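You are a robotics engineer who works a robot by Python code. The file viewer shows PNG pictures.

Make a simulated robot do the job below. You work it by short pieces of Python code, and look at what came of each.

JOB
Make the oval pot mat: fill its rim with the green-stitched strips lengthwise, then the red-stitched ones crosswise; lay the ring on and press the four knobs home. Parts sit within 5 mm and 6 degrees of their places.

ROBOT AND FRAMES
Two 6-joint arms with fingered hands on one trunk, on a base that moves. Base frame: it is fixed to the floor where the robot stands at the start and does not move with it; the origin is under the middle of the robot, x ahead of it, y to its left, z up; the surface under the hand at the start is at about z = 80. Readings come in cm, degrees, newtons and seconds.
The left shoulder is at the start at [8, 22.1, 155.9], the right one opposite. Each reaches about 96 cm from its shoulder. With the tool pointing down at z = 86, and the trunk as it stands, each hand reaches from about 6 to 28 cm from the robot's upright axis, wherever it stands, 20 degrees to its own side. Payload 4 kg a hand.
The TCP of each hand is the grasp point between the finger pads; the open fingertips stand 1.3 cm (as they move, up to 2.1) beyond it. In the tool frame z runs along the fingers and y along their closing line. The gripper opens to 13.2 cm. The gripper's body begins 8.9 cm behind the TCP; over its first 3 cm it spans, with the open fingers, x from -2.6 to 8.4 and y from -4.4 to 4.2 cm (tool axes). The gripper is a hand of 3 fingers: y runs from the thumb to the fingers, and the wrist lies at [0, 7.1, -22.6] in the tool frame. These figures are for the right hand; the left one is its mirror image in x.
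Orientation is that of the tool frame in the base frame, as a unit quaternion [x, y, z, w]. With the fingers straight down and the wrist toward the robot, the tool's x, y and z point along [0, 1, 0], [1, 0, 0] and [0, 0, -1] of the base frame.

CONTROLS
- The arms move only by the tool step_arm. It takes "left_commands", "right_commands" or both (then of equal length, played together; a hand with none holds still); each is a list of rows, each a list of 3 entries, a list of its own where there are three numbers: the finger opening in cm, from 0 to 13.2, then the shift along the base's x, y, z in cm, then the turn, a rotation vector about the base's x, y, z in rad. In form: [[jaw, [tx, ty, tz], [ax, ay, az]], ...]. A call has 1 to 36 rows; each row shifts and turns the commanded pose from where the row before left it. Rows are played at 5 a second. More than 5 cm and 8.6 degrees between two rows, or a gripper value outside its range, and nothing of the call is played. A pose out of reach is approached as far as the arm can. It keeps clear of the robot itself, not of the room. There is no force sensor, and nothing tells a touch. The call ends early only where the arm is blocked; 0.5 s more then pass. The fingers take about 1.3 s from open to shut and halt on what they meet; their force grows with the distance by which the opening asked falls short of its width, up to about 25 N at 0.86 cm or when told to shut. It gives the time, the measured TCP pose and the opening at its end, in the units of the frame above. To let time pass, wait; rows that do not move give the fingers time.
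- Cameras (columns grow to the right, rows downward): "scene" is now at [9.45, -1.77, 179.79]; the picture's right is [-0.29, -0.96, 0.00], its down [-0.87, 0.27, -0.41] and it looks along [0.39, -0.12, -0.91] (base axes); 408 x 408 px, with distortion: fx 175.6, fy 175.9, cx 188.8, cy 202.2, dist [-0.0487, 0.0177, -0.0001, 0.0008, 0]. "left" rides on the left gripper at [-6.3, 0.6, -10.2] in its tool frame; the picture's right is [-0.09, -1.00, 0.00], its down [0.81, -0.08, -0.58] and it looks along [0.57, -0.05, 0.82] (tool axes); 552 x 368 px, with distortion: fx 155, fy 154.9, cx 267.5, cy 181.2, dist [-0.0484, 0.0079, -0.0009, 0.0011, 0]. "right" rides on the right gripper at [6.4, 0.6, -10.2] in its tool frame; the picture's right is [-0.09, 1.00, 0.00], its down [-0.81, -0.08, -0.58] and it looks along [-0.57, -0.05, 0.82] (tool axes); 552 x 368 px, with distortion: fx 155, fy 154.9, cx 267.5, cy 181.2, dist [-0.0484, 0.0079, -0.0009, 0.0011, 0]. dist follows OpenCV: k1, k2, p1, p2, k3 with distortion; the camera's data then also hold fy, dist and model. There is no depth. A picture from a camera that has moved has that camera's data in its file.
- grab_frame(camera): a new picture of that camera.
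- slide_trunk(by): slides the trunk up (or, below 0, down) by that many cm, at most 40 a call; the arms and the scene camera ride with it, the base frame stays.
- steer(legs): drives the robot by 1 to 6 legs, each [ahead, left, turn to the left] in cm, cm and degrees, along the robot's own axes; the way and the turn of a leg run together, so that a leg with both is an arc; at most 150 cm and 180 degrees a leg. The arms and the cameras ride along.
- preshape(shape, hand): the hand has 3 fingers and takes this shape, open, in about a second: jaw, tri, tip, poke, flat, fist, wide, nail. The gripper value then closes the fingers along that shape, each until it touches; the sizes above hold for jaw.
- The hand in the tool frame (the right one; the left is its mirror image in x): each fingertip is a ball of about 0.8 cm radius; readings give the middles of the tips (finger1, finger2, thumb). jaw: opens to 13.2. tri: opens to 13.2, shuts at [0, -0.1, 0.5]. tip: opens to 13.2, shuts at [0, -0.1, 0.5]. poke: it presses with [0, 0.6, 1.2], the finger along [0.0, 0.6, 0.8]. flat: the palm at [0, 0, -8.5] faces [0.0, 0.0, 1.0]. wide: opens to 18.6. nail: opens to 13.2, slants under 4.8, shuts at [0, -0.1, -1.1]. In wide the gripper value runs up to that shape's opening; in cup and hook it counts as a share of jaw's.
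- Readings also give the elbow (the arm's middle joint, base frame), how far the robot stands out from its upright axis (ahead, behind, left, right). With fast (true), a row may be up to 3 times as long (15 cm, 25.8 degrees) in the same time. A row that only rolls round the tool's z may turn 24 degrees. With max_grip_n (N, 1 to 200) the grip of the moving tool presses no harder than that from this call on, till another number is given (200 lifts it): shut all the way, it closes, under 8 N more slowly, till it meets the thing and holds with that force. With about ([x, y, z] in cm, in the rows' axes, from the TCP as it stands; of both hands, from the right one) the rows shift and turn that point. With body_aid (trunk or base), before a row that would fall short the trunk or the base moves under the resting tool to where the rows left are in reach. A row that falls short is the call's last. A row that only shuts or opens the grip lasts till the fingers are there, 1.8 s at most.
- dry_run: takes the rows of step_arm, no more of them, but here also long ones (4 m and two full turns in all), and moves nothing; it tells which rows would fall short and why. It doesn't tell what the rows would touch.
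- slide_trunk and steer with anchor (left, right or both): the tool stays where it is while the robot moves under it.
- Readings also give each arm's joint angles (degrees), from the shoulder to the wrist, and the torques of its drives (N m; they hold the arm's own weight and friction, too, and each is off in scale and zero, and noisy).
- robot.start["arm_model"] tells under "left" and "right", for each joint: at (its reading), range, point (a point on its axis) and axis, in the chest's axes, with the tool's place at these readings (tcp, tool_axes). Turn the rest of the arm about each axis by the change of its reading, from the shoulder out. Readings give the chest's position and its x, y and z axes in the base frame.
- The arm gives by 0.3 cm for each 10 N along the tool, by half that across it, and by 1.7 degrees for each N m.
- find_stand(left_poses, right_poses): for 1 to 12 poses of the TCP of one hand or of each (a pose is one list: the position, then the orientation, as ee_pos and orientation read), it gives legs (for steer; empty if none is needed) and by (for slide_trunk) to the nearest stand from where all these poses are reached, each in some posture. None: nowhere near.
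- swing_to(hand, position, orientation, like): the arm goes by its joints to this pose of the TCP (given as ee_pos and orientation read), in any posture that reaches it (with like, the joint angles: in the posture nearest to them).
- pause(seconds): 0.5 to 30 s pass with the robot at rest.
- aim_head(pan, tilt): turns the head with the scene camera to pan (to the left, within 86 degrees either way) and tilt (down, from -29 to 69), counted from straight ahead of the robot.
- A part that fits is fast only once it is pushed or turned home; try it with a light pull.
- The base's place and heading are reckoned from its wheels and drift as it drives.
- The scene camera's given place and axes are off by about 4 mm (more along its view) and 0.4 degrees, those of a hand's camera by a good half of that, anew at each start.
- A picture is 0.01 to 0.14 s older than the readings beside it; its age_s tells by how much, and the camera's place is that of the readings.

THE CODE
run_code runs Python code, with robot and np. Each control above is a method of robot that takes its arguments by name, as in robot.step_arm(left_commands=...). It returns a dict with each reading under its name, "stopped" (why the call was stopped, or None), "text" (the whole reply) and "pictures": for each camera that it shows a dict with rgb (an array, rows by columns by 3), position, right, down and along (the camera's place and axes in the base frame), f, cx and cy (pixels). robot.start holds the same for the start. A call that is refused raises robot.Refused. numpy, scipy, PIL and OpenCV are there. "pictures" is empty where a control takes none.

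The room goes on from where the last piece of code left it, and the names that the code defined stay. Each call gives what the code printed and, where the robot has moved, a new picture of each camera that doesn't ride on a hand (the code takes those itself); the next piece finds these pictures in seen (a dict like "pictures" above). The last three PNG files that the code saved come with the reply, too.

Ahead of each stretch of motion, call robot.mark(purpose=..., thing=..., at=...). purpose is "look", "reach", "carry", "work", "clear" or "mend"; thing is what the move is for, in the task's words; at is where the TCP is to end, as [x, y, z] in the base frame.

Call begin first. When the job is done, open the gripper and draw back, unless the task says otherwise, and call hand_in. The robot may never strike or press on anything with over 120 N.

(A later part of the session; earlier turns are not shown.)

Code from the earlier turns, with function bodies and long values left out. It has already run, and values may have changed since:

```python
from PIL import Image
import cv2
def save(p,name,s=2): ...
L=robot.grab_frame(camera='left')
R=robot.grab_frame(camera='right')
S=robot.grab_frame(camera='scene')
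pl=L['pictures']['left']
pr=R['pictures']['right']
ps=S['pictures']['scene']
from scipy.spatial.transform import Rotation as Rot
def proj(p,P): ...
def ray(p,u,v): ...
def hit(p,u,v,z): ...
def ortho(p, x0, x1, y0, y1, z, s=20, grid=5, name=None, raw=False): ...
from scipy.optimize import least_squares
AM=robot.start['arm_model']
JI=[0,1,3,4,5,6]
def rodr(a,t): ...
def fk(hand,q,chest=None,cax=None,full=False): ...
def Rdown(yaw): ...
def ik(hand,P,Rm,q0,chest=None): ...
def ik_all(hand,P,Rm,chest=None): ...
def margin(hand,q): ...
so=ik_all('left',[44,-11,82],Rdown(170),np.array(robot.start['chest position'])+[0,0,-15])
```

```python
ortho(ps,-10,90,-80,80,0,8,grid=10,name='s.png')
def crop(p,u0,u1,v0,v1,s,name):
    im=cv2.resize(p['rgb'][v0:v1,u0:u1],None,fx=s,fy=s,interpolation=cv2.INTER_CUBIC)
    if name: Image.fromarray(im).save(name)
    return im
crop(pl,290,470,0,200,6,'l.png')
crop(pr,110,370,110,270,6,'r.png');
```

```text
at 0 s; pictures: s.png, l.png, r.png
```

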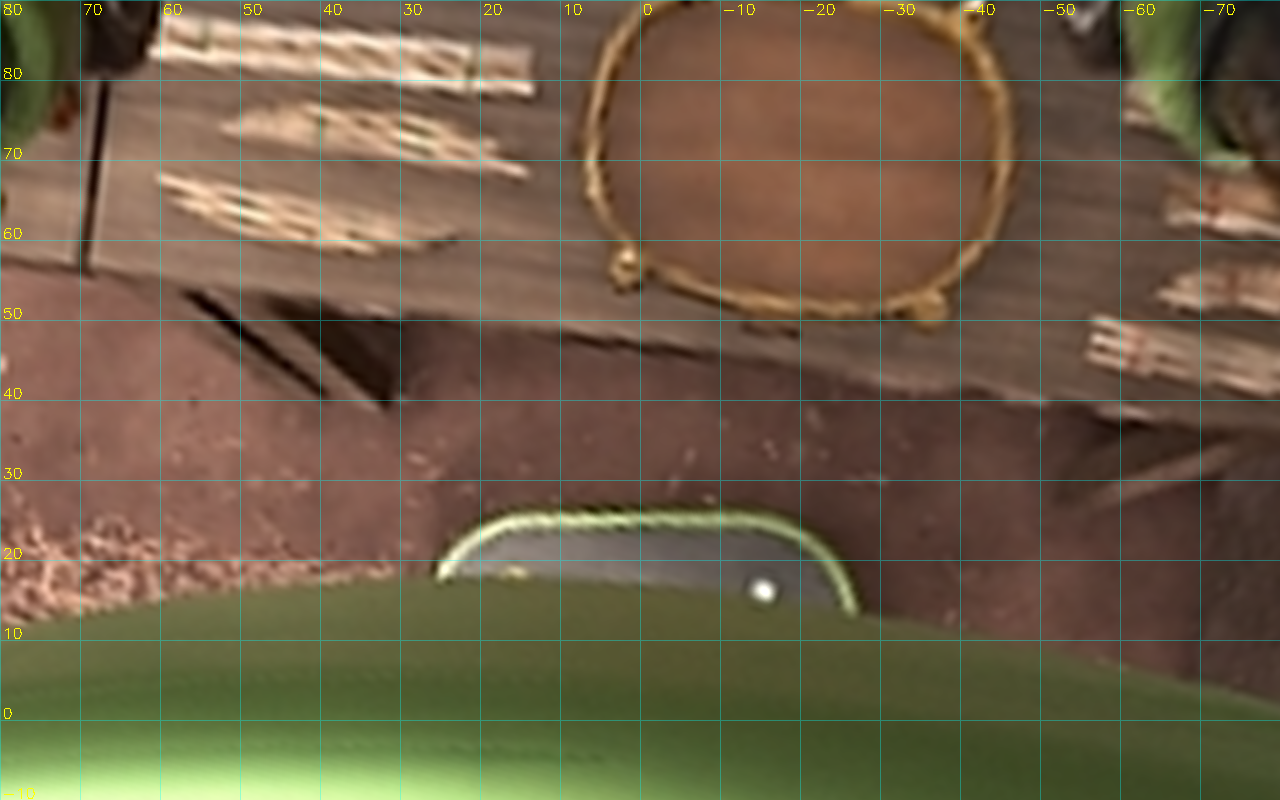

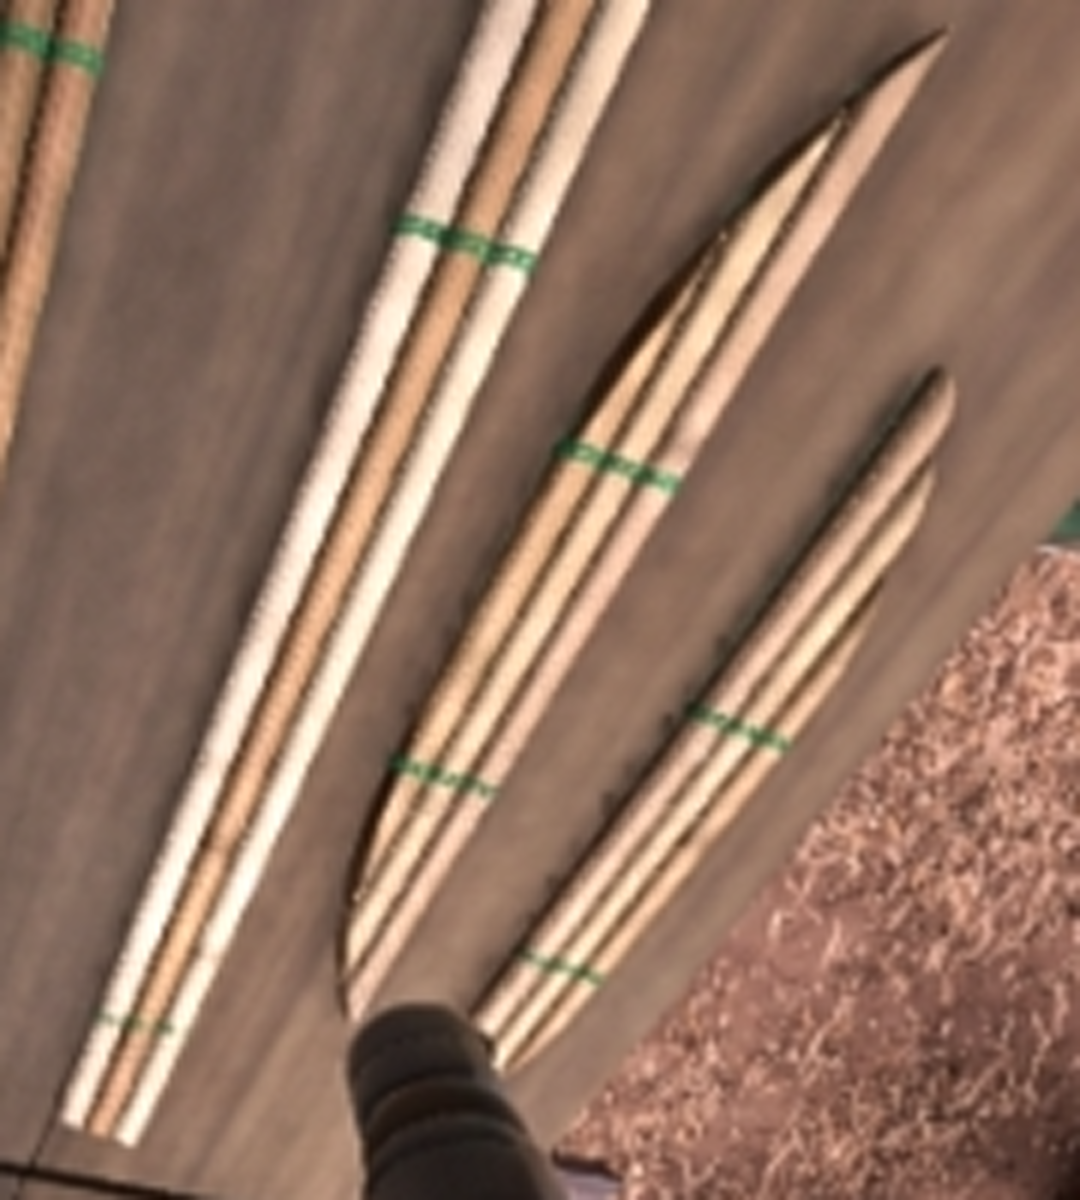

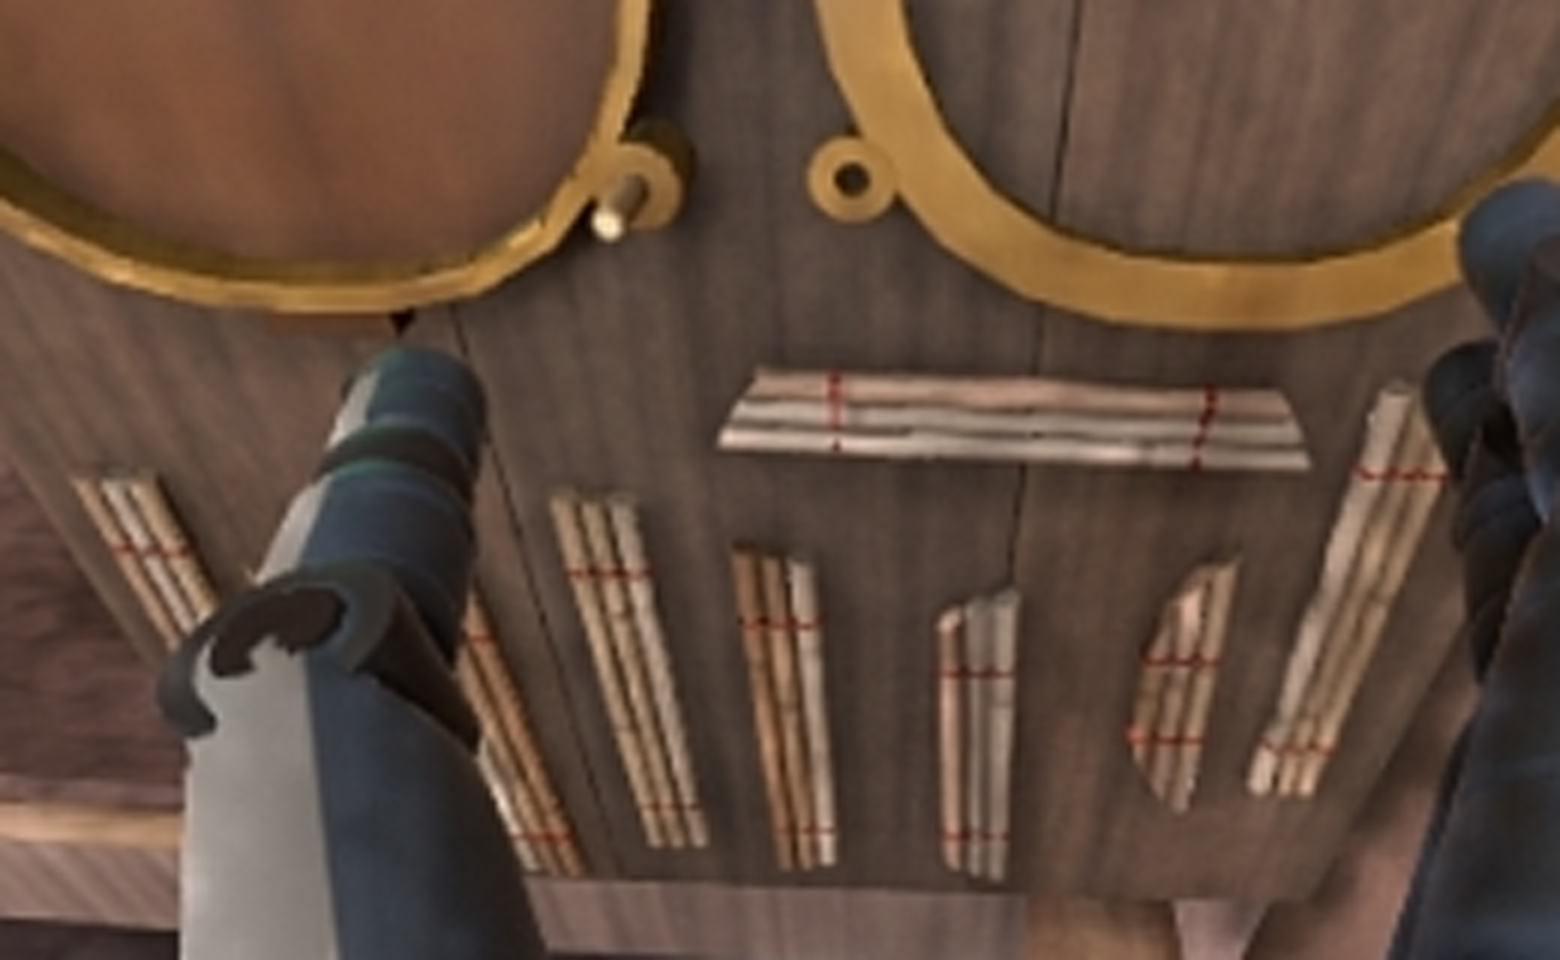

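```python
C0=np.array(robot.start['chest position'])
def ok(hand,P,yaw,ch,sign=None,mm=4):
    so=ik_all(hand,P,Rdown(yaw),ch)
    if not so: return False
    q=so[0]
    if sign is not None and q[6]*sign<0 and abs(q[6])>90: return False
    return margin(hand,q)>mm and q[3]>18 and abs(q[5])>12
poses=[('left',n,[x,y,81.5],180+a) for n,x,y,a in [('G1',37.8,21.5,-9),('G2',43.8,18,-7.5),('G3',49.8,20.3,-6),('G4',59.5,18.7,-6),('G5',66.6,19,-9),('G6',76.7,16.5,-2.5),('G7',82.7,13,-8),('pn',35,-10.5,-6.5),('pf',52.5,-12.5,-6.5)]]
poses+=[('right',n,[x,y,81.5],180+a) for n,x,y,a in [('R73',73,-44,-5),('R67',67,-47,-3),('R59',59,-50,-4),('R51',51,-48,-6),('R39',39,-48,-6),('R30',29.5,-42,-7),('Rx',61,-33,83),('pl',45,0.5,83.5),('pr',42.4,-23.5,83.5)]]
poses+=[('right','ringnear',[58.5,-14,81.5],173),('left','ringL',[70,-1.5,81.5],83),('right','ringR',[67,-28.5,81.5],-97),('left','ringLp',[45,2,84],83),('right','ringRp',[42,-25,84],-97)]
for b in [(0,0),(0,10),(0,16),(5,14),(8,16)]:
    print('base',b)
    s=''
    for h,n,P,yaw in poses:
        zs=[dz for dz in range(-50,3) if ok(h,P,yaw,C0+[b[0],b[1],dz],sign=(-1 if h=='left' and n[0] in 'Gp' else None))]
        so=ik_all(h,P,Rdown(yaw),C0+[b[0],b[1],zs[-1] if zs else -30])
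        s+=' %s:%s(q6 %s)'%(n,(zs[0],zs[-1]) if zs else None, '%d'%so[0][6] if so else '-')
    print(s)
```

```text
base (0, 0)
 G1:None(q6 171) G2:None(q6 179) G3:None(q6 176) G4:None(q6 177) G5:None(q6 173) G6:None(q6 -177) G7:None(q6 178) pn:(-41, 2)(q6 -104) pf:(-50, -1)(q6 -110) R73:(-50, -15)(q6 152) R67:(-50, -9)(q6 138) R59:(-50, -2)(q6 118) R51:(-48, 2)(q6 124) R39:(-42, 2)(q6 116) R30:(-33, 2)(q6 110) Rx:(-27, -6)(q6 63) pl:(-39, 2)(q6 95) pr:(-22, 2)(q6 69) ringnear:(-43, 2)(q6 -139) ringL:(-50, -22)(q6 88) ringR:(-34, -12)(q6 71) ringLp:(-30, 2)(q6 86) ringRp:(-19, 2)(q6 71)
base (0, 10)
 G1:(-28, 2)(q6 -154) G2:(-36, 2)(q6 -148) G3:(-20, 2)(q6 -157) G4:(-15, 2)(q6 -153) G5:None(q6 -176) G6:(-34, -18)(q6 -159) G7:None(q6 -) pn:(-44, 2)(q6 -89) pf:(-50, -9)(q6 -110) R73:(-50, -23)(q6 143) R67:(-50, -17)(q6 133) R59:(-50, -9)(q6 116) R51:(-50, -1)(q6 108) R39:(-44, 2)(q6 102) R30:(-38, 2)(q6 101) Rx:(-25, -11)(q6 58) pl:(-33, 2)(q6 85) pr:(-15, 2)(q6 58) ringnear:(2, 2)(q6 -167) ringL:(-50, -30)(q6 98) ringR:(-32, -17)(q6 67) ringLp:(-37, 2)(q6 93) ringRp:(-12, 2)(q6 60)
base (0, 16)
 G1:(-39, 2)(q6 -136) G2:(-44, 2)(q6 -134) G3:(-43, 2)(q6 -141) G4:(-41, 1)(q6 -136) G5:(-20, -6)(q6 -158) G6:(-50, -22)(q6 -154) G7:(-50, -50)(q6 -166) pn:(-47, -2)(q6 -87) pf:(-50, -16)(q6 -112) R73:(-50, -32)(q6 143) R67:(-50, -24)(q6 132) R59:(-50, -16)(q6 121) R51:(-50, -6)(q6 110) R39:(-46, 2)(q6 86) R30:(-39, 2)(q6 96) Rx:(-26, -16)(q6 58) pl:(-29, 2)(q6 79) pr:(-12, 2)(q6 51) ringnear:None(q6 177) ringL:(-50, -40)(q6 106) ringR:(-33, -22)(q6 66) ringLp:(-42, 2)(q6 94) ringRp:(-9, 2)(q6 53)
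base (5, 14)
 G1:(-31, 2)(q6 -130) G2:(-42, 2)(q6 -131) G3:(-42, 2)(q6 -142) G4:(-38, 2)(q6 -144) G5:(-16, 0)(q6 -153) G6:(-50, -12)(q6 -148) G7:(-38, -25)(q6 -162) pn:(-42, 1)(q6 -83) pf:(-50, -9)(q6 -103) R73:(-50, -19)(q6 136) R67:(-50, -14)(q6 123) R59:(-50, -8)(q6 109) R51:(-50, -1)(q6 102) R39:(-42, 2)(q6 94) R30:(-36, 2)(q6 92) Rx:(-20, -8)(q6 52) pl:(-30, 2)(q6 82) pr:(-11, 2)(q6 51) ringnear:None(q6 179) ringL:(-50, -22)(q6 96) ringR:(-26, -12)(q6 60) ringLp:(-39, 2)(q6 101) ringRp:(-8, 2)(q6 53)
base (8, 16)
 G1:(-30, 2)(q6 -119) G2:(-41, 2)(q6 -123) G3:(-43, 2)(q6 -134) G4:(-45, 2)(q6 -139) G5:(-30, 2)(q6 -141) G6:(-50, -9)(q6 -141) G7:(-49, -20)(q6 -156) pn:(-41, 0)(q6 -81) pf:(-50, -10)(q6 -104) R73:(-50, -16)(q6 128) R67:(-50, -12)(q6 116) R59:(-50, -8)(q6 109) R51:(-49, 0)(q6 92) R39:(-41, 2)(q6 90) R30:(-34, 2)(q6 88) Rx:(-18, -7)(q6 51) pl:(-29, 2)(q6 79) pr:(-9, 2)(q6 47) ringnear:None(q6 176) ringL:(-50, -19)(q6 97) ringR:(-23, -10)(q6 57) ringLp:(-40, 2)(q6 105) ringRp:(-5, 2)(q6 48)
at 0 s; pictures: none, as the robot has not moved
```

```python
ST=dict(robot.start)
def upd(r):
    for k,v in r.items():
        if k not in('pictures','text'): ST[k]=v
    return r
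def pose(h): return np.array(ST[h+'_ee_pos'],float),Rot.from_quat(ST[h+'_orientation']).as_matrix()
def yawof(Rm):
    a=np.degrees(np.arctan2(Rm[1,1],Rm[0,1])); return a-360 if a>30 else a   # range -330..30
def tiltof(Rm):
    return np.degrees(Rot.from_matrix(Rm@Rdown(yawof(Rm)).T).as_rotvec()[:2])
def RR(yaw,tilt=(0,0)): return Rot.from_rotvec(np.radians([tilt[0],tilt[1],0])).as_matrix()@Rdown(yaw)
JAW={'left':13.2,'right':13.2}
def state(h):
    p,Rm=pose(h); return np.r_[p,yawof(Rm),tiltof(Rm),JAW[h]]
def W(p,yaw,jaw,tilt=(0,0)): return np.r_[np.array(p,float),yaw,tilt,jaw]
def sample(wps,vmax=4.0,wmax=8.0,n=None,blend=0.0,vend=None,v0=None):
    # polyline through states with rounded corners, eased at both ends
    wps=[np.array(w,float) for w in wps]
    def cost(a,b): return max(np.linalg.norm(b[:3]-a[:3])/vmax,np.linalg.norm(b[3:6]-a[3:6])/wmax,1e-6)
    pts=[wps[0]]
    for i in range(1,len(wps)-1):
        a,b,c=wps[i-1],wps[i],wps[i+1]
        la=np.linalg.norm(b[:3]-a[:3])+1e-9; lc=np.linalg.norm(c[:3]-b[:3])+1e-9
        fa=min(.45,blend/la); fc=min(.45,blend/lc)
        A=b+(a-b)*fa; Cc=b+(c-b)*fc
        for t in np.linspace(0,1,9): pts.append((1-t)**2*A+2*t*(1-t)*b+t*t*Cc)
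    pts.append(wps[-1]); pts=np.array(pts)
    s=np.r_[0,np.cumsum([cost(pts[i],pts[i+1]) for i in range(len(pts)-1)])]; T=s[-1]
    if n is None: n=max(2,int(np.ceil(T+1.6)))
    w=np.ones(n); 
    if n>=4: w[0]=.45; w[-1]=.3; w[-2]=.75
    elif n==3: w[0]=.8;w[-1]=.5
    else: w[-1]=.6
    ss=np.cumsum(w)/w.sum()*T
    return np.array([[np.interp(x,s,pts[:,k]) for k in range(7)] for x in ss])
def torows(s0,S):
    rows=[];prev=s0
    for s in S:
        rv=Rot.from_matrix(RR(s[3],s[4:6])@RR(prev[3],prev[4:6]).T).as_rotvec()
        rows.append([float(np.clip(s[6],0,13.2)),[float(x) for x in s[:3]-prev[:3]],[float(x) for x in rv]]); prev=s
    return rows
def check(h,S,ch=None):
    ch=np.array(ST['chest position']) if ch is None else ch
    qs=[]
    for s in S:
        so=ik_all(h,s[:3],RR(s[3],s[4:6]),ch)
        if not so: print('unreachable',s.round(1)); return False
        qs.append(so[0])
    qs=np.array(qs); m=min(margin(h,q) for q in qs)
    print(h,'margin %.0f elbow min %.0f q5 %.0f..%.0f q6 %.0f..%.0f maxstep %.0f'%(m,qs[:,3].min(),qs[:,5].min(),qs[:,5].max(),qs[:,6].min(),qs[:,6].max(),np.abs(np.diff(qs,axis=0)).max() if len(qs)>1 else 0))
    return m>0
def show(h):
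    s=state(h); print(h,'pos',s[:3].round(2),'yaw %.2f'%s[3],'tilt',s[4:6].round(2),'w',ST[h+'_width'],'tips',ST[h+'_fingertips'],'q',ST[h+'_joint angles'],'chest',ST['chest position'],'t',ST['time_s'],'stopped',ST['stopped'])
def play(dry=False,grip=None,**kw):
    args={h+'_commands':torows(state(h),S) for h,S in kw.items()}
    if dry:
        for h,S in kw.items(): check(h,S)
        r=robot.dry_run(**args); print(r['text']); return r
    if grip is not None: args['max_grip_n']=grip
    r=upd(robot.step_arm(**args))
    for h,S in kw.items(): JAW[h]=float(S[-1][6]); show(h)
    if r['stopped']: print(r['text'])
    return r
PICS=[dict(pl,cam='left',ee=pose('left'),tag='start',base=0),dict(pr,cam='right',ee=pose('right'),tag='start',base=0),dict(ps,cam='scene',ee=None,tag='start',base=0)]
BASE=0
def grab(c,tag=''):
    r=robot.grab_frame(camera=c); p=dict(r['pictures'][c],cam=c,ee=pose(c) if c!='scene' else None,tag=tag,base=BASE,tips=ST.get(c+'_fingertips')); PICS.append(p); return p
SL=sample([state('left'),W([47,17,97],-145,13.2)],n=25)
SR=sample([state('right'),W([49,-38,97],-186,13.2)],n=25)
play(dry=True,left=SL,right=SR)
for f in np.linspace(0,1,5):
    ch=C0+[7*f,16*f,0]; check('left',SL[-1:],ch); check('right',SR[-1:],ch)
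for dz in (-11,-22):
    ch=C0+[7,16,dz]; check('left',SL[-1:],ch); check('right',SR[-1:],ch)
print()
for h,n,P,yaw in poses[:9]:
    print(n,end=' '); check(h,[W(P,yaw-360,5),W(np.array(P)+[0,0,7],yaw-360,5)],C0+[7,16,-22])
```

```text
left margin -4 elbow min 34 q5 -119..-73 q6 -127..-2 maxstep 6
right margin -2 elbow min 34 q5 -117..-61 q6 3..159 maxstep 8
left hand would fall short: row 2, 3, 4, 5, 6, 7, 8, 10 (row 2: joint 5 at its end (1 is at the shoulder); short by 0.7 cm and 6.0 degrees; another posture of the arm reaches the last pose; with body_aid the robot looks for a place from which the rows are in reach)
right hand would fall short: row 2, 3, 4, 5, 7 (row 2: joint 5 at its end (1 is at the shoulder); short by 0.9 cm and 8.0 degrees; another posture of the arm reaches the last pose; with body_aid the robot looks for a place from which the rows are in reach)
left fingertips at the last pose, as now bent (base frame): [[40.2, 13.7, 96.7], [41.5, 11.7, 96.7], [53.0, 21.2, 96.8]]
right fingertips at the last pose, as now bent (base frame): [[41.3, -38.5, 96.7], [41.6, -36.1, 96.7], [56.3, -38.8, 96.8]]
left margin 42 elbow min 104 q5 -73..-73 q6 -127..-127 maxstep 0
right margin 13 elbow min 100 q5 -61..-61 q6 159..159 maxstep 0
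left margin 38 elbow min 105 q5 -77..-77 q6 -121..-121 maxstep 0
right margin 20 elbow min 99 q5 -62..-62 q6 152..152 maxstep 0
left margin 34 elbow min 104 q5 -81..-81 q6 -115..-115 maxstep 0
right margin 27 elbow min 98 q5 -64..-64 q6 145..145 maxstep 0
left margin 30 elbow min 103 q5 -85..-85 q6 -109..-109 maxstep 0
right margin 33 elbow min 96 q5 -66..-66 q6 139..139 maxstep 0
left margin 26 elbow min 101 q5 -89..-89 q6 -104..-104 maxstep 0
right margin 39 elbow min 93 q5 -69..-69 q6 133..133 maxstep 0
left margin 11 elbow min 116 q5 -104..-104 q6 -116..-116 maxstep 0
right margin 30 elbow min 108 q5 -85..-85 q6 142..142 maxstep 0
left margin -3 elbow min 127 q5 -118..-118 q6 -130..-130 maxstep 0
right margin 14 elbow min 118 q5 -101..-101 q6 150..150 maxstep 0

G1 left margin 7 elbow min 130 q5 -86..-73 q6 -150..-145 maxstep 12
G2 left margin 16 elbow min 122 q5 -87..-75 q6 -152..-147 maxstep 12
G3 left margin 14 elbow min 117 q5 -85..-73 q6 -158..-155 maxstep 12
G4 left margin 10 elbow min 101 q5 -81..-70 q6 -162..-159 maxstep 11
G5 left margin 4 elbow min 89 q5 -77..-66 q6 -168..-166 maxstep 11
G6 left margin 12 elbow min 60 q5 -68..-57 q6 -160..-158 maxstep 11
G7 left margin 9 elbow min 21 q5 -55..-38 q6 -163..-158 maxstep 23
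pn left margin 19 elbow min 85 q5 -96..-87 q6 -122..-116 maxstep 9
pf left margin 35 elbow min 61 q5 -80..-71 q6 -130..-124 maxstep 10
at 0 s; pictures: scene
```

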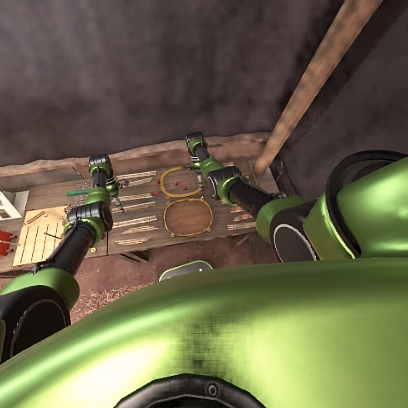

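```python
SL=sample([state('left'),W([59,21,93.5],-35,13.2,(0,-4)),W([55,20,93],-85,13.2),W([46,17,93],-163,13.2)],n=26,blend=1)
SR=sample([state('right'),W([59,-24,94],-35,13.2,(0,-4)),W([55,-29,94.5],-95,13.2),W([49,-38,96],-186,13.2)],n=26,blend=1)
play(dry=True,left=SL,right=SR)
for d in ([3.5,8,0],[7,16,0],[7,16,-11],[7,16,-22]):
    check('left',SL[-1:],C0+d); check('right',SR[-1:],C0+d)
```

```text
left margin 1 elbow min 34 q5 -114..-58 q6 -144..-3 maxstep 7
right margin -0 elbow min 35 q5 -115..-59 q6 3..159 maxstep 8
every row is in reach
left fingertips at the last pose, as now bent (base frame): [[38.4, 15.9, 92.7], [39.1, 13.6, 92.7], [53.0, 19.1, 92.8]]
right fingertips at the last pose, as now bent (base frame): [[41.3, -38.4, 95.7], [41.6, -36.0, 95.7], [56.3, -38.8, 95.8]]
left margin 44 elbow min 102 q5 -65..-65 q6 -128..-128 maxstep 0
right margin 27 elbow min 96 q5 -63..-63 q6 145..145 maxstep 0
left margin 42 elbow min 99 q5 -73..-73 q6 -115..-115 maxstep 0
right margin 39 elbow min 91 q5 -67..-67 q6 133..133 maxstep 0
left margin 27 elbow min 116 q5 -88..-88 q6 -125..-125 maxstep 0
right margin 31 elbow min 107 q5 -83..-83 q6 141..141 maxstep 0
left margin 11 elbow min 128 q5 -104..-104 q6 -136..-136 maxstep 0
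right margin 16 elbow min 117 q5 -99..-99 q6 149..149 maxstep 0
at 0 s; pictures: scene
```

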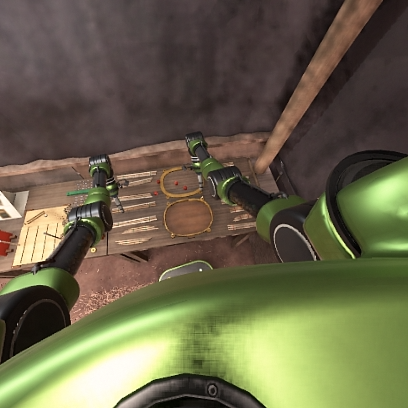

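```python
robot.mark(purpose='reach',thing='green-stitched strip (far edge piece)',at=[46,17,93])
play(left=SL,right=SR)
pl1=grab('left','turn');pr1=grab('right','turn');ps1=grab('scene','turn')
save(pl1,'l.png',3);save(pr1,'r.png',3);crop(ps1,0,300,130,290,5,'s.png');
```

```text
left pos [45.7  16.87 93.18] yaw -163.01 tilt [-0.02  0.16] w 13.18 tips [[-1.17, 7.41, 0.57], [1.23, 7.42, 0.58], [0.01, -7.48, 0.41]] q [-13.0, -9.6, 0.0, 102.0, -22.1, -58.6, -144.2] chest [0.19, -0.1, 155.83] t 6.7 stopped None
right pos [ 48.76 -37.82  96.16] yaw -185.91 tilt [0.18 0.32] w 13.19 tips [[1.24, 7.41, 0.5], [-1.22, 7.39, 0.55], [0.05, -7.51, 0.39]] q [24.2, -2.0, 0.0, 99.3, 13.6, -59.6, 158.9] chest [0.19, -0.1, 155.83] t 6.7 stopped None
at 7 s; pictures: scene, l.png, r.png, s.png
```

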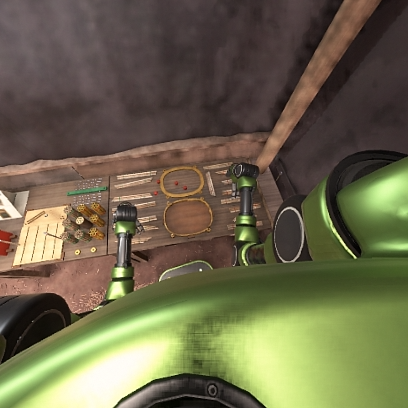

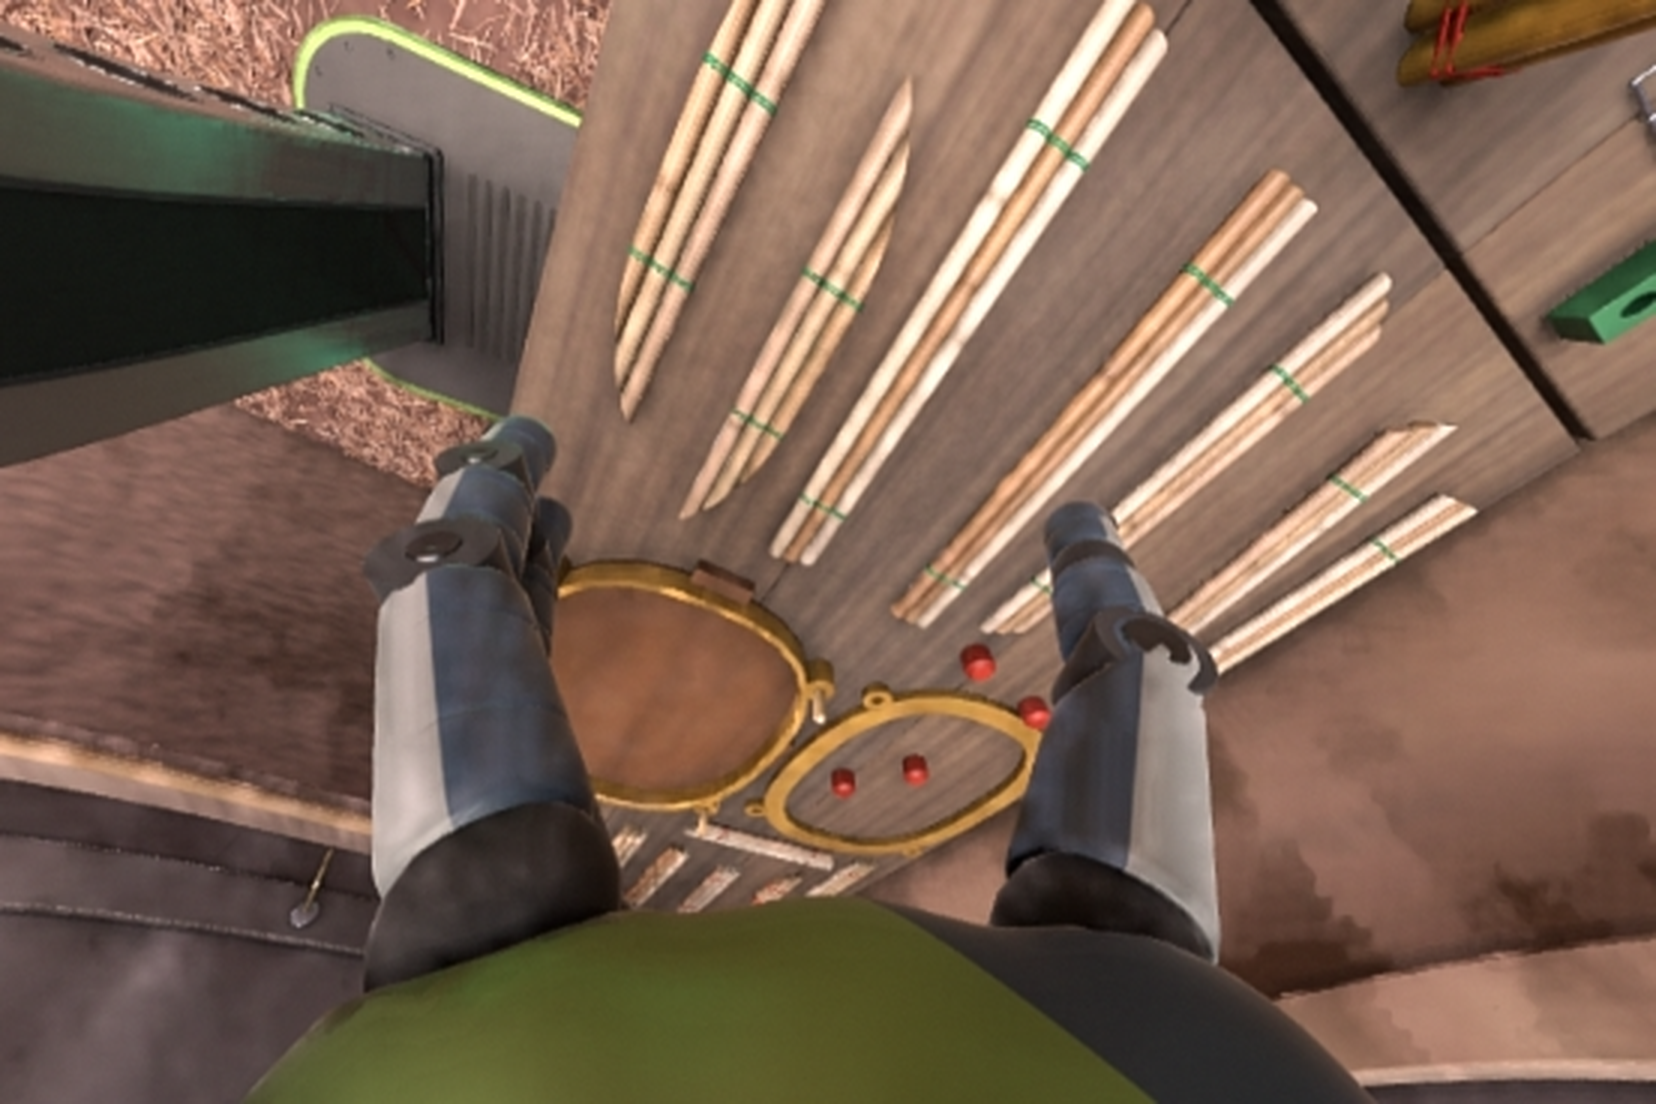

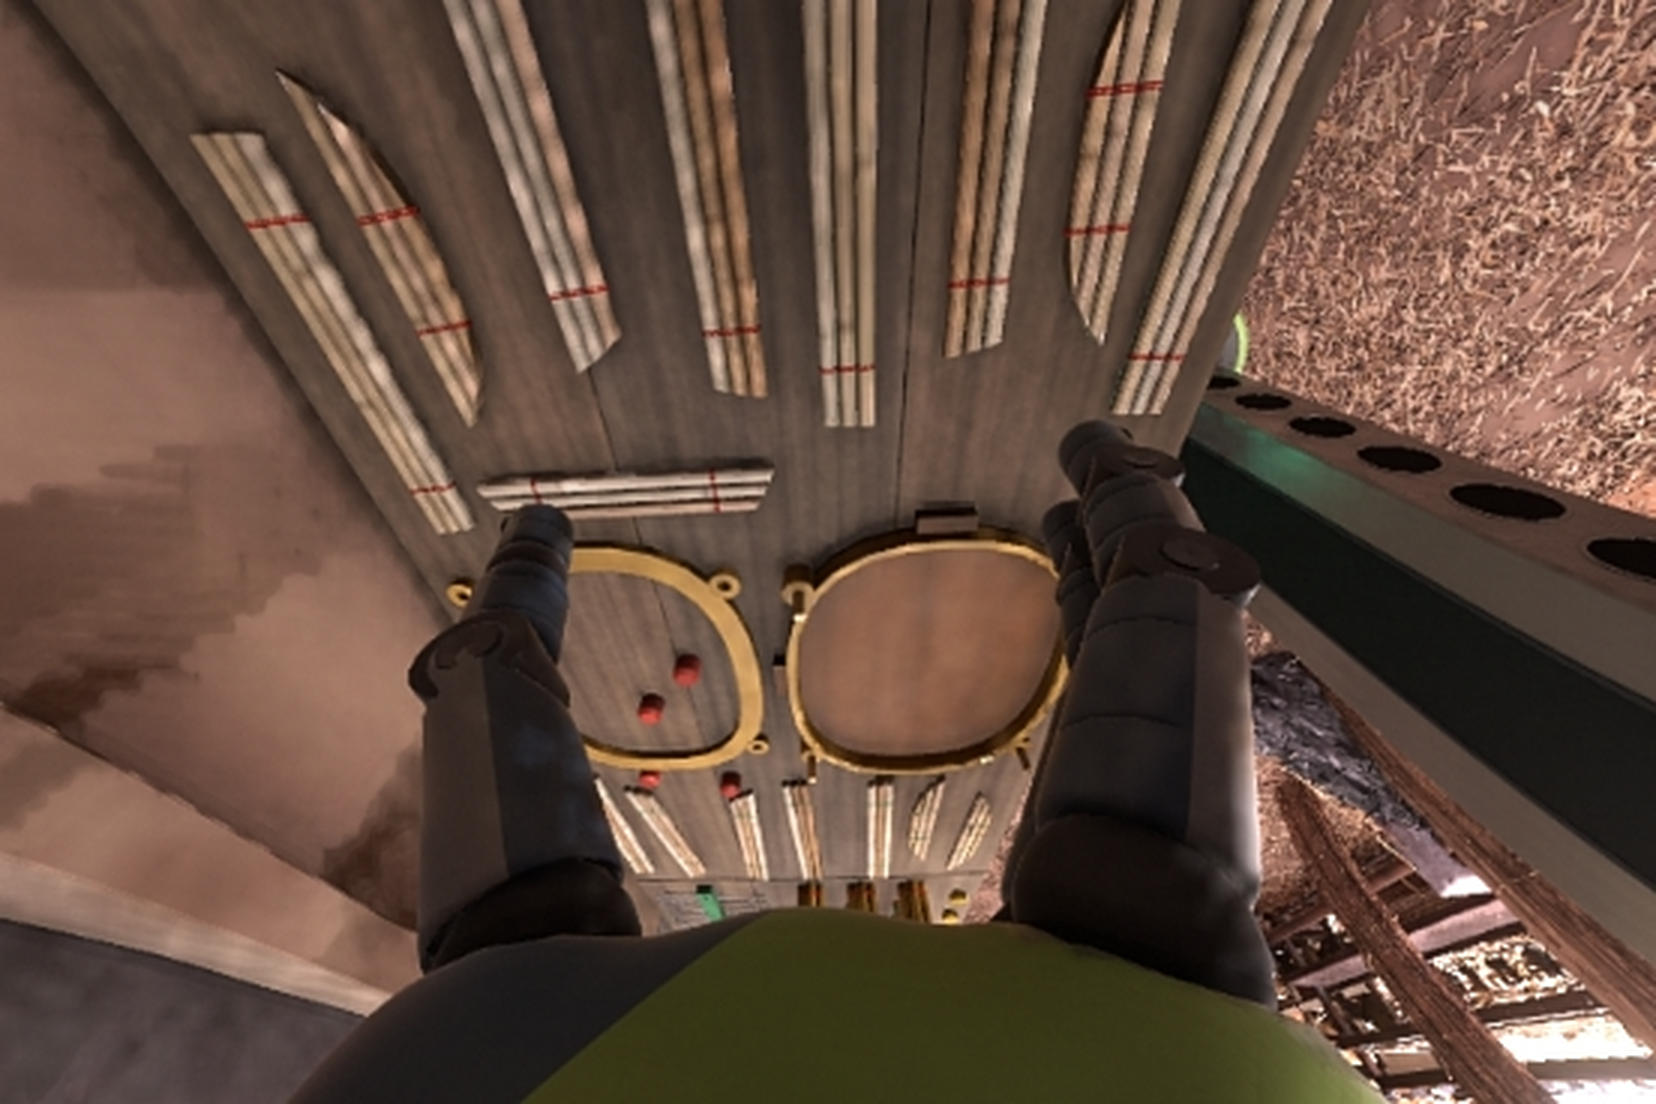

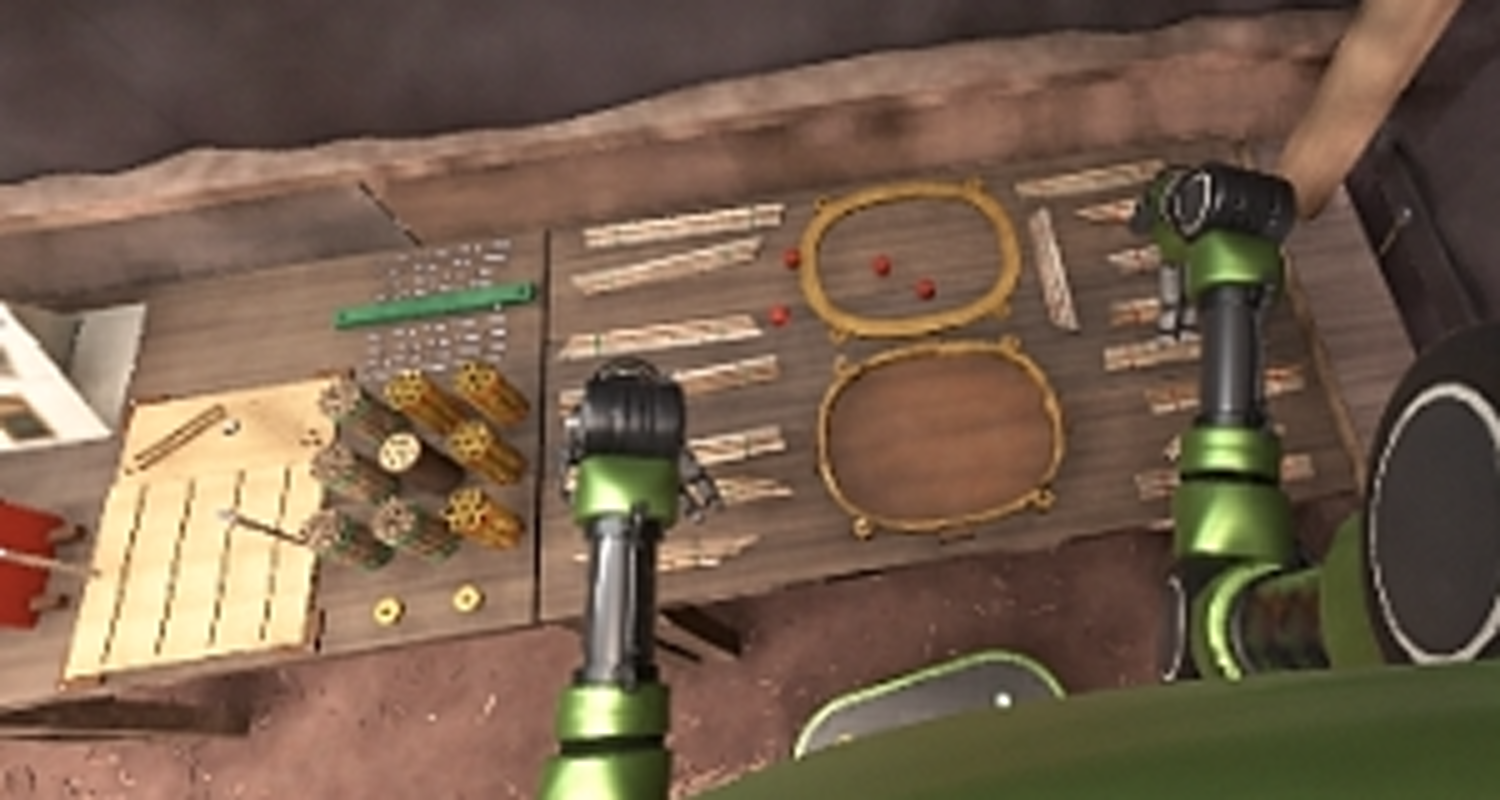

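```python
ortho(pl1,30,88,-5,38,80.8,24,name='l.png')
ortho(pr1,25,80,-62,-20,80.8,24,name='r.png')
def stitches(p,col,minpx=6):
    im=p['rgb'].astype(float); R_,G_,B_=im[...,0],im[...,1],im[...,2]
    if col=='g': w=(G_-R_*0.92)/(G_+R_+20); m=w>0.02; ww=np.clip(w+0.02,0,None)
    else: w=(R_-G_)/(R_+G_+20); m=w>0.22; ww=np.clip(w-0.16,0,None)
    md=cv2.dilate(m.astype(np.uint8),np.ones((3,3),np.uint8))
    n,lab=cv2.connectedComponents(md); out=[]
    for i in range(1,n):
        vv,uu=np.nonzero(lab==i)
        if m[vv,uu].sum()<minpx or len(vv)>400: continue
        wt=ww[vv,uu]; out.append((np.average(uu,weights=wt),np.average(vv,weights=wt),int(m[vv,uu].sum())))
    return out
def tri(obs):
    A=np.zeros((3,3));b=np.zeros(3)
    for p,u,v in obs:
        d=ray(p,u,v);M=np.eye(3)-np.outer(d,d);A+=M;b+=M@p['position']
    X=np.linalg.solve(A,b); return X,[np.round(proj(p,X)-[u,v],1) for p,u,v in obs]
for a,b,c in((pl,pl1,'g'),(pr,pr1,'r')):
    A=[(u,v,hit(a,u,v,81)) for u,v,n in stitches(a,c,3)];B=[(u,v,hit(b,u,v,81)) for u,v,n in stitches(b,c,3)]
    for u,v,X in A:
        for u2,v2,Y in B:
            if np.linalg.norm(X-Y)<1.8:
                T,e=tri([(a,u,v),(b,u2,v2)]); print(c,X[:2].round(2),Y[:2].round(2),T.round(2),e)
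```

```text
g [58.41  9.17] [59.48  8.96] [58.56  9.62 82.25] [array([-0.6,  1.3]), array([-0.4,  0.4])]
g [64.99 10.85] [64.25 11.11] [65.16 10.63 80.03] [array([ 0.1, -0.3]), array([ 0.1, -0.1])]
g [49.31 11.01] [48.29 11.08] [48.62 10.61 79.76] [array([ 1.3, -1.5]), array([ 0.7, -0.7])]
g [49.31 11.01] [50.11 10.86] [49.8  11.27 81.95] [array([-0.7,  0.8]), array([-0.3,  0.4])]
g [81.43 16.13] [81.35 16.12] [81.48 16.12 80.94] [array([ 0. , -0.2]), array([ 0.2, -0. ])]
g [44.43 14.13] [44.11 14.14] [44.14 14.05 80.63] [array([ 0.4, -0.4]), array([ 0.3, -0.3])]
g [50.58 15.86] [50.83 16.01] [50.72 15.96 81.21] [array([-0.6,  0.9]), array([-0.6,  0.6])]
g [81.81 18.72] [81.86 19.5 ] [82.61 19.12 80.37] [array([-0.5,  2.5]), array([-2.4,  0.6])]
g [48.71 16.91] [49.1  18.53] [48.91 17.7  80.83] [array([-4.1,  5.9]), array([-4. ,  4.6])]
g [83.22 21.68] [83.05 21.53] [83.16 21.59 81.  ] [array([ 0.2, -0.6]), array([ 0.7, -0.1])]
g [48.9  18.63] [49.1  18.53] [49.03 18.59 81.27] [array([ 0.1, -0.1]), array([ 0.1, -0.1])]
g [38.25 19.04] [38.26 19.02] [38.27 19.03 81.03] [array([ 0., -0.]), array([ 0., -0.])]
g [49.1  20.27] [49.1  18.53] [49.2  19.4  81.96] [array([ 4.2, -4.7]), array([ 4.7, -3.8])]
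g [77.3  23.56] [76.57 23.48] [77.65 23.63 80.38] [array([ 0.3, -0.9]), array([ 1.3, -0.3])]
g [45.63 21.  ] [45.26 21.03] [45.32 21.05 80.54] [array([ 0.3, -0.3]), array([ 0.3, -0.4])]
g [75.52 23.63] [76.57 23.48] [74.9  23.36 82.06] [array([-0.2,  0.6]), array([-0.8,  0.2])]
g [67.14 26.38] [67.06 25.61] [66.85 25.84 81.46] [array([ 0.8, -1.9]), array([ 3. , -1.1])]
g [39.25 25.95] [39.45 26.07] [39.45 25.96 81.18] [array([-0.4,  0.4]), array([-0.6,  0.9])]
r [ 57.2  -24.05] [ 57.32 -24.02] [ 57.25 -24.05  81.06] [array([0.3, 0.1]), array([0.2, 0. ])]
r [ 55.96 -30.36] [ 55.86 -30.8 ] [ 55.93 -30.6   80.64] [array([0.2, 0.1]), array([0.2, 0. ])]
r [ 66.91 -34.42] [ 66.4  -34.63] [ 66.83 -34.54  80.69] [array([-0.8, -0.4]), array([-1. ,  0.1])]
r [ 73.74 -35.39] [ 73.45 -35.35] [ 73.65 -35.34  80.95] [array([-0.5, -0.3]), array([-0.7,  0.1])]
r [ 46.73 -37.17] [ 46.42 -37.23] [ 46.53 -37.26  80.87] [array([-0.6, -0.1]), array([-0.8, -0.2])]
r [ 52.02 -40.16] [ 51.85 -40.22] [ 51.92 -40.23  80.89] [array([-0.3, -0.1]), array([-0.4, -0.1])]
r [ 41.13 -39.99] [ 40.19 -40.16] [ 40.46 -40.28  80.7 ] [array([-1.8,  0. ]), array([-2.4, -0.7])]
r [ 66.7  -43.51] [ 66.25 -43.54] [ 66.6  -43.59  80.8 ] [array([-0.6, -0.4]), array([-1.2, -0. ])]
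r [ 58.86 -43.55] [ 58.72 -43.54] [ 58.81 -43.56  80.95] [array([-0.2, -0.1]), array([-0.4, -0.1])]
r [ 66.11 -48.24] [ 66.04 -48.48] [ 66.16 -48.5   80.82] [array([0., 0.]), array([ 0.1, -0. ])]
at 7 s; pictures: l.png, r.png
```

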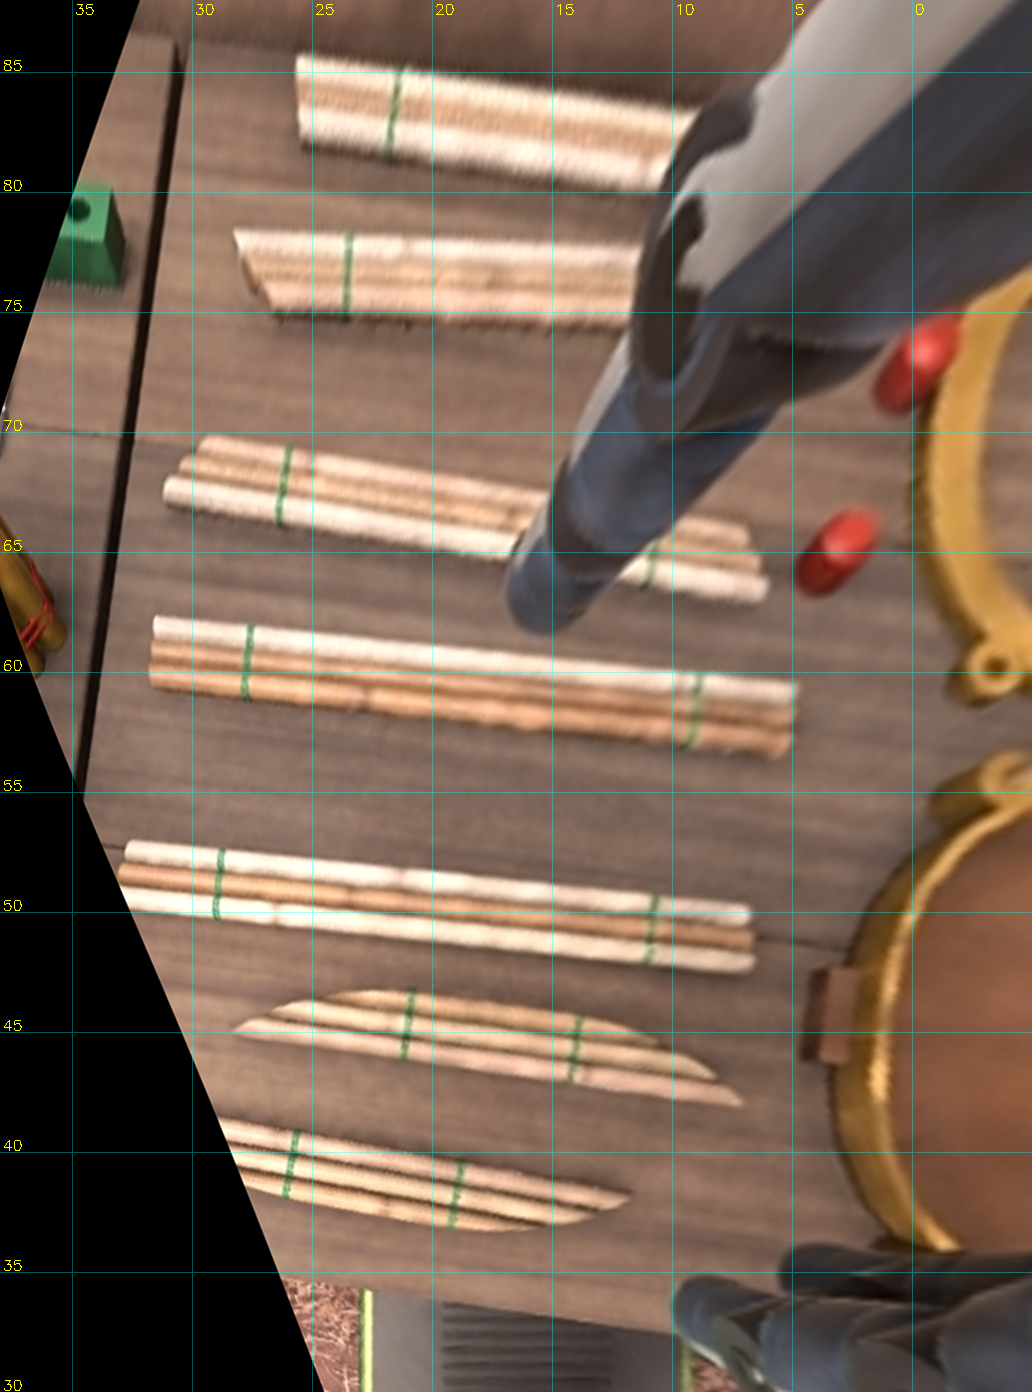

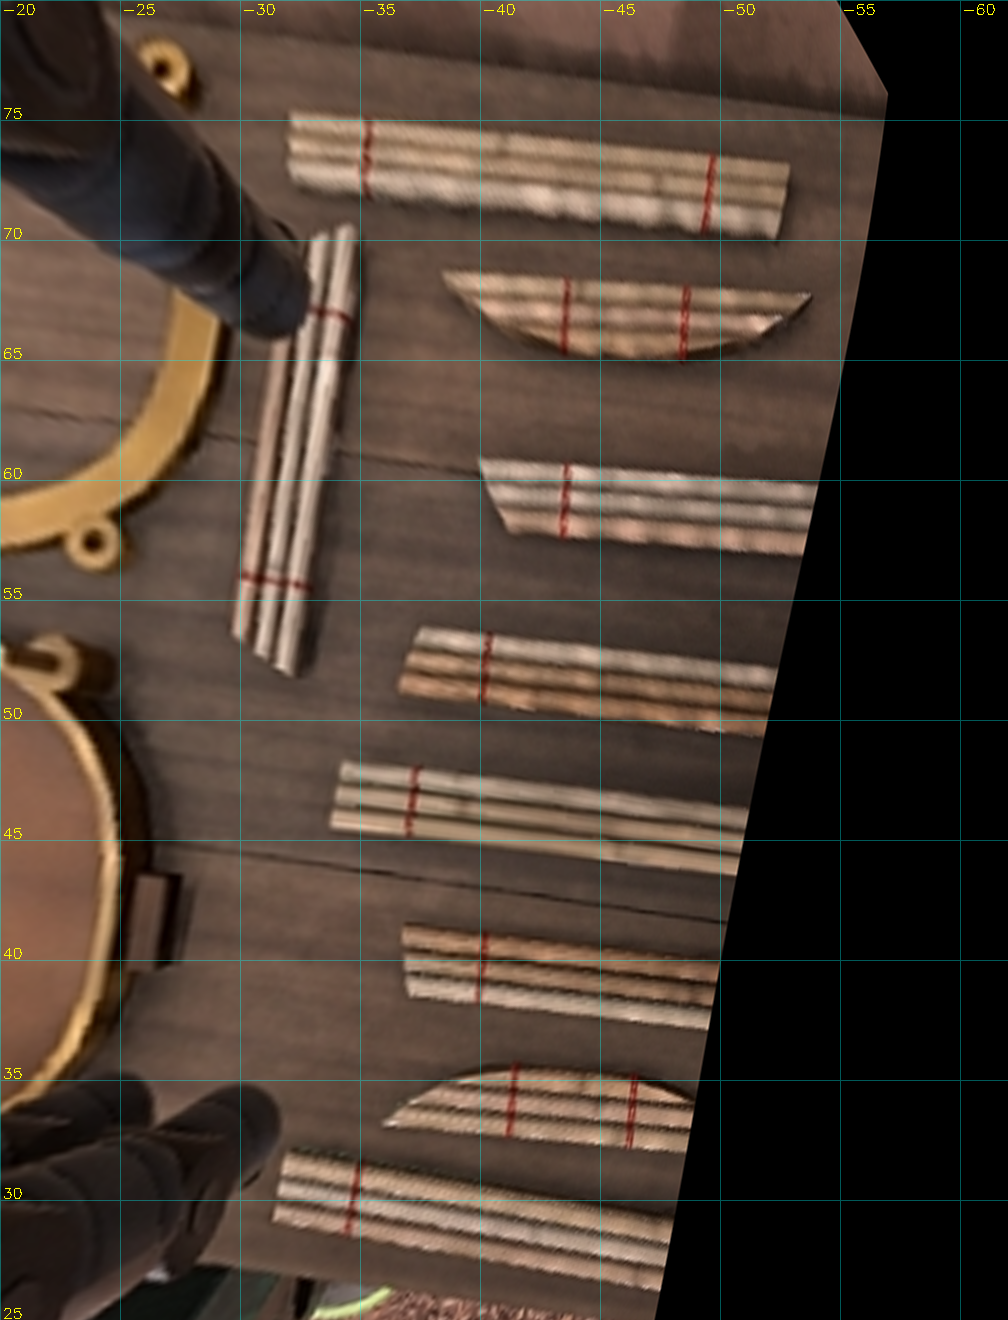

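```python
robot.mark(purpose='reach',thing='green-stitched strip (far edge piece)',at=[45.7,16.9,93.2])
r=upd(robot.steer(legs=[[7,16,0]],anchor='both')); print(r['stopped'],r['robot x, y, heading']); show('left');show('right')
if not r['stopped']:
    r=upd(robot.slide_trunk(by=-22,anchor='both')); print(r['text'])
BASE=1
pl2=grab('left','stand');pr2=grab('right','stand');ps2=grab('scene','stand')
save(ps2,'s.png',3)
```

```text
None [6.53, 15.93, 0.2]
left pos [45.49 16.85 93.34] yaw -163.01 tilt [0.14 0.18] w 13.18 tips [[-1.17, 7.41, 0.57], [1.23, 7.42, 0.58], [0.01, -7.48, 0.41]] q [-44.1, -7.3, 0.0, 99.7, -35.7, -74.0, -114.5] chest [6.88, 15.74, 155.83] t 10.9 stopped None
right pos [ 48.52 -38.04  96.19] yaw -185.84 tilt [0.26 0.23] w 13.19 tips [[1.24, 7.41, 0.5], [-1.22, 7.39, 0.55], [0.05, -7.51, 0.39]] q [49.5, 4.3, 0.0, 92.2, 28.6, -68.0, 132.4] chest [6.88, 15.74, 155.83] t 10.9 stopped None
time_s: 14.6
left_ee_pos: [45.53, 16.89, 93.38]
left_orientation: [0.804, -0.595, -0.001, 0.001]
left_width: 13.18
left_shape: jaw
left_fingertips: [[-1.17, 7.41, 0.57], [1.23, 7.42, 0.58], [0.01, -7.48, 0.41]]
left_joint angles: [-44.0, 1.5, 0.0, 129.0, -35.5, -105.2, -136.4]
left_joint torques: [-0.46, 7.6, 0.41, 8.03, -0.57, 0.37, -0.21]
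left_elbow: [18.36, 34.78, 96.41]
right_ee_pos: [48.53, -37.99, 96.13]
right_orientation: [-0.67, 0.742, 0.003, -0.001]
right_width: 13.19
right_shape: jaw
right_fingertips: [[1.24, 7.41, 0.5], [-1.22, 7.39, 0.55], [0.05, -7.51, 0.39]]
right_joint angles: [49.5, 14.6, 0.0, 117.9, 26.8, -100.1, 148.9]
right_joint torques: [-1.57, 9.72, 0.63, 4.91, 0.26, 0.38, -0.15]
right_elbow: [23.45, -16.04, 98.58]
trunk travel left (down, up): [-59.1, 24.9]
robot x, y, heading: [6.52, 15.93, 0.2]
stands out: [50.4, 29.0, 32.0, 62.9]
chest position: [7.04, 15.68, 133.88]
chest axes: [[1.0, 0.0005, -0.0017], [-0.0005, 1.0, 0.0013], [0.0017, -0.0013, 1.0]]
head pan, tilt: [-17.0, 65.4]
at 15 s; pictures: scene, s.png
```

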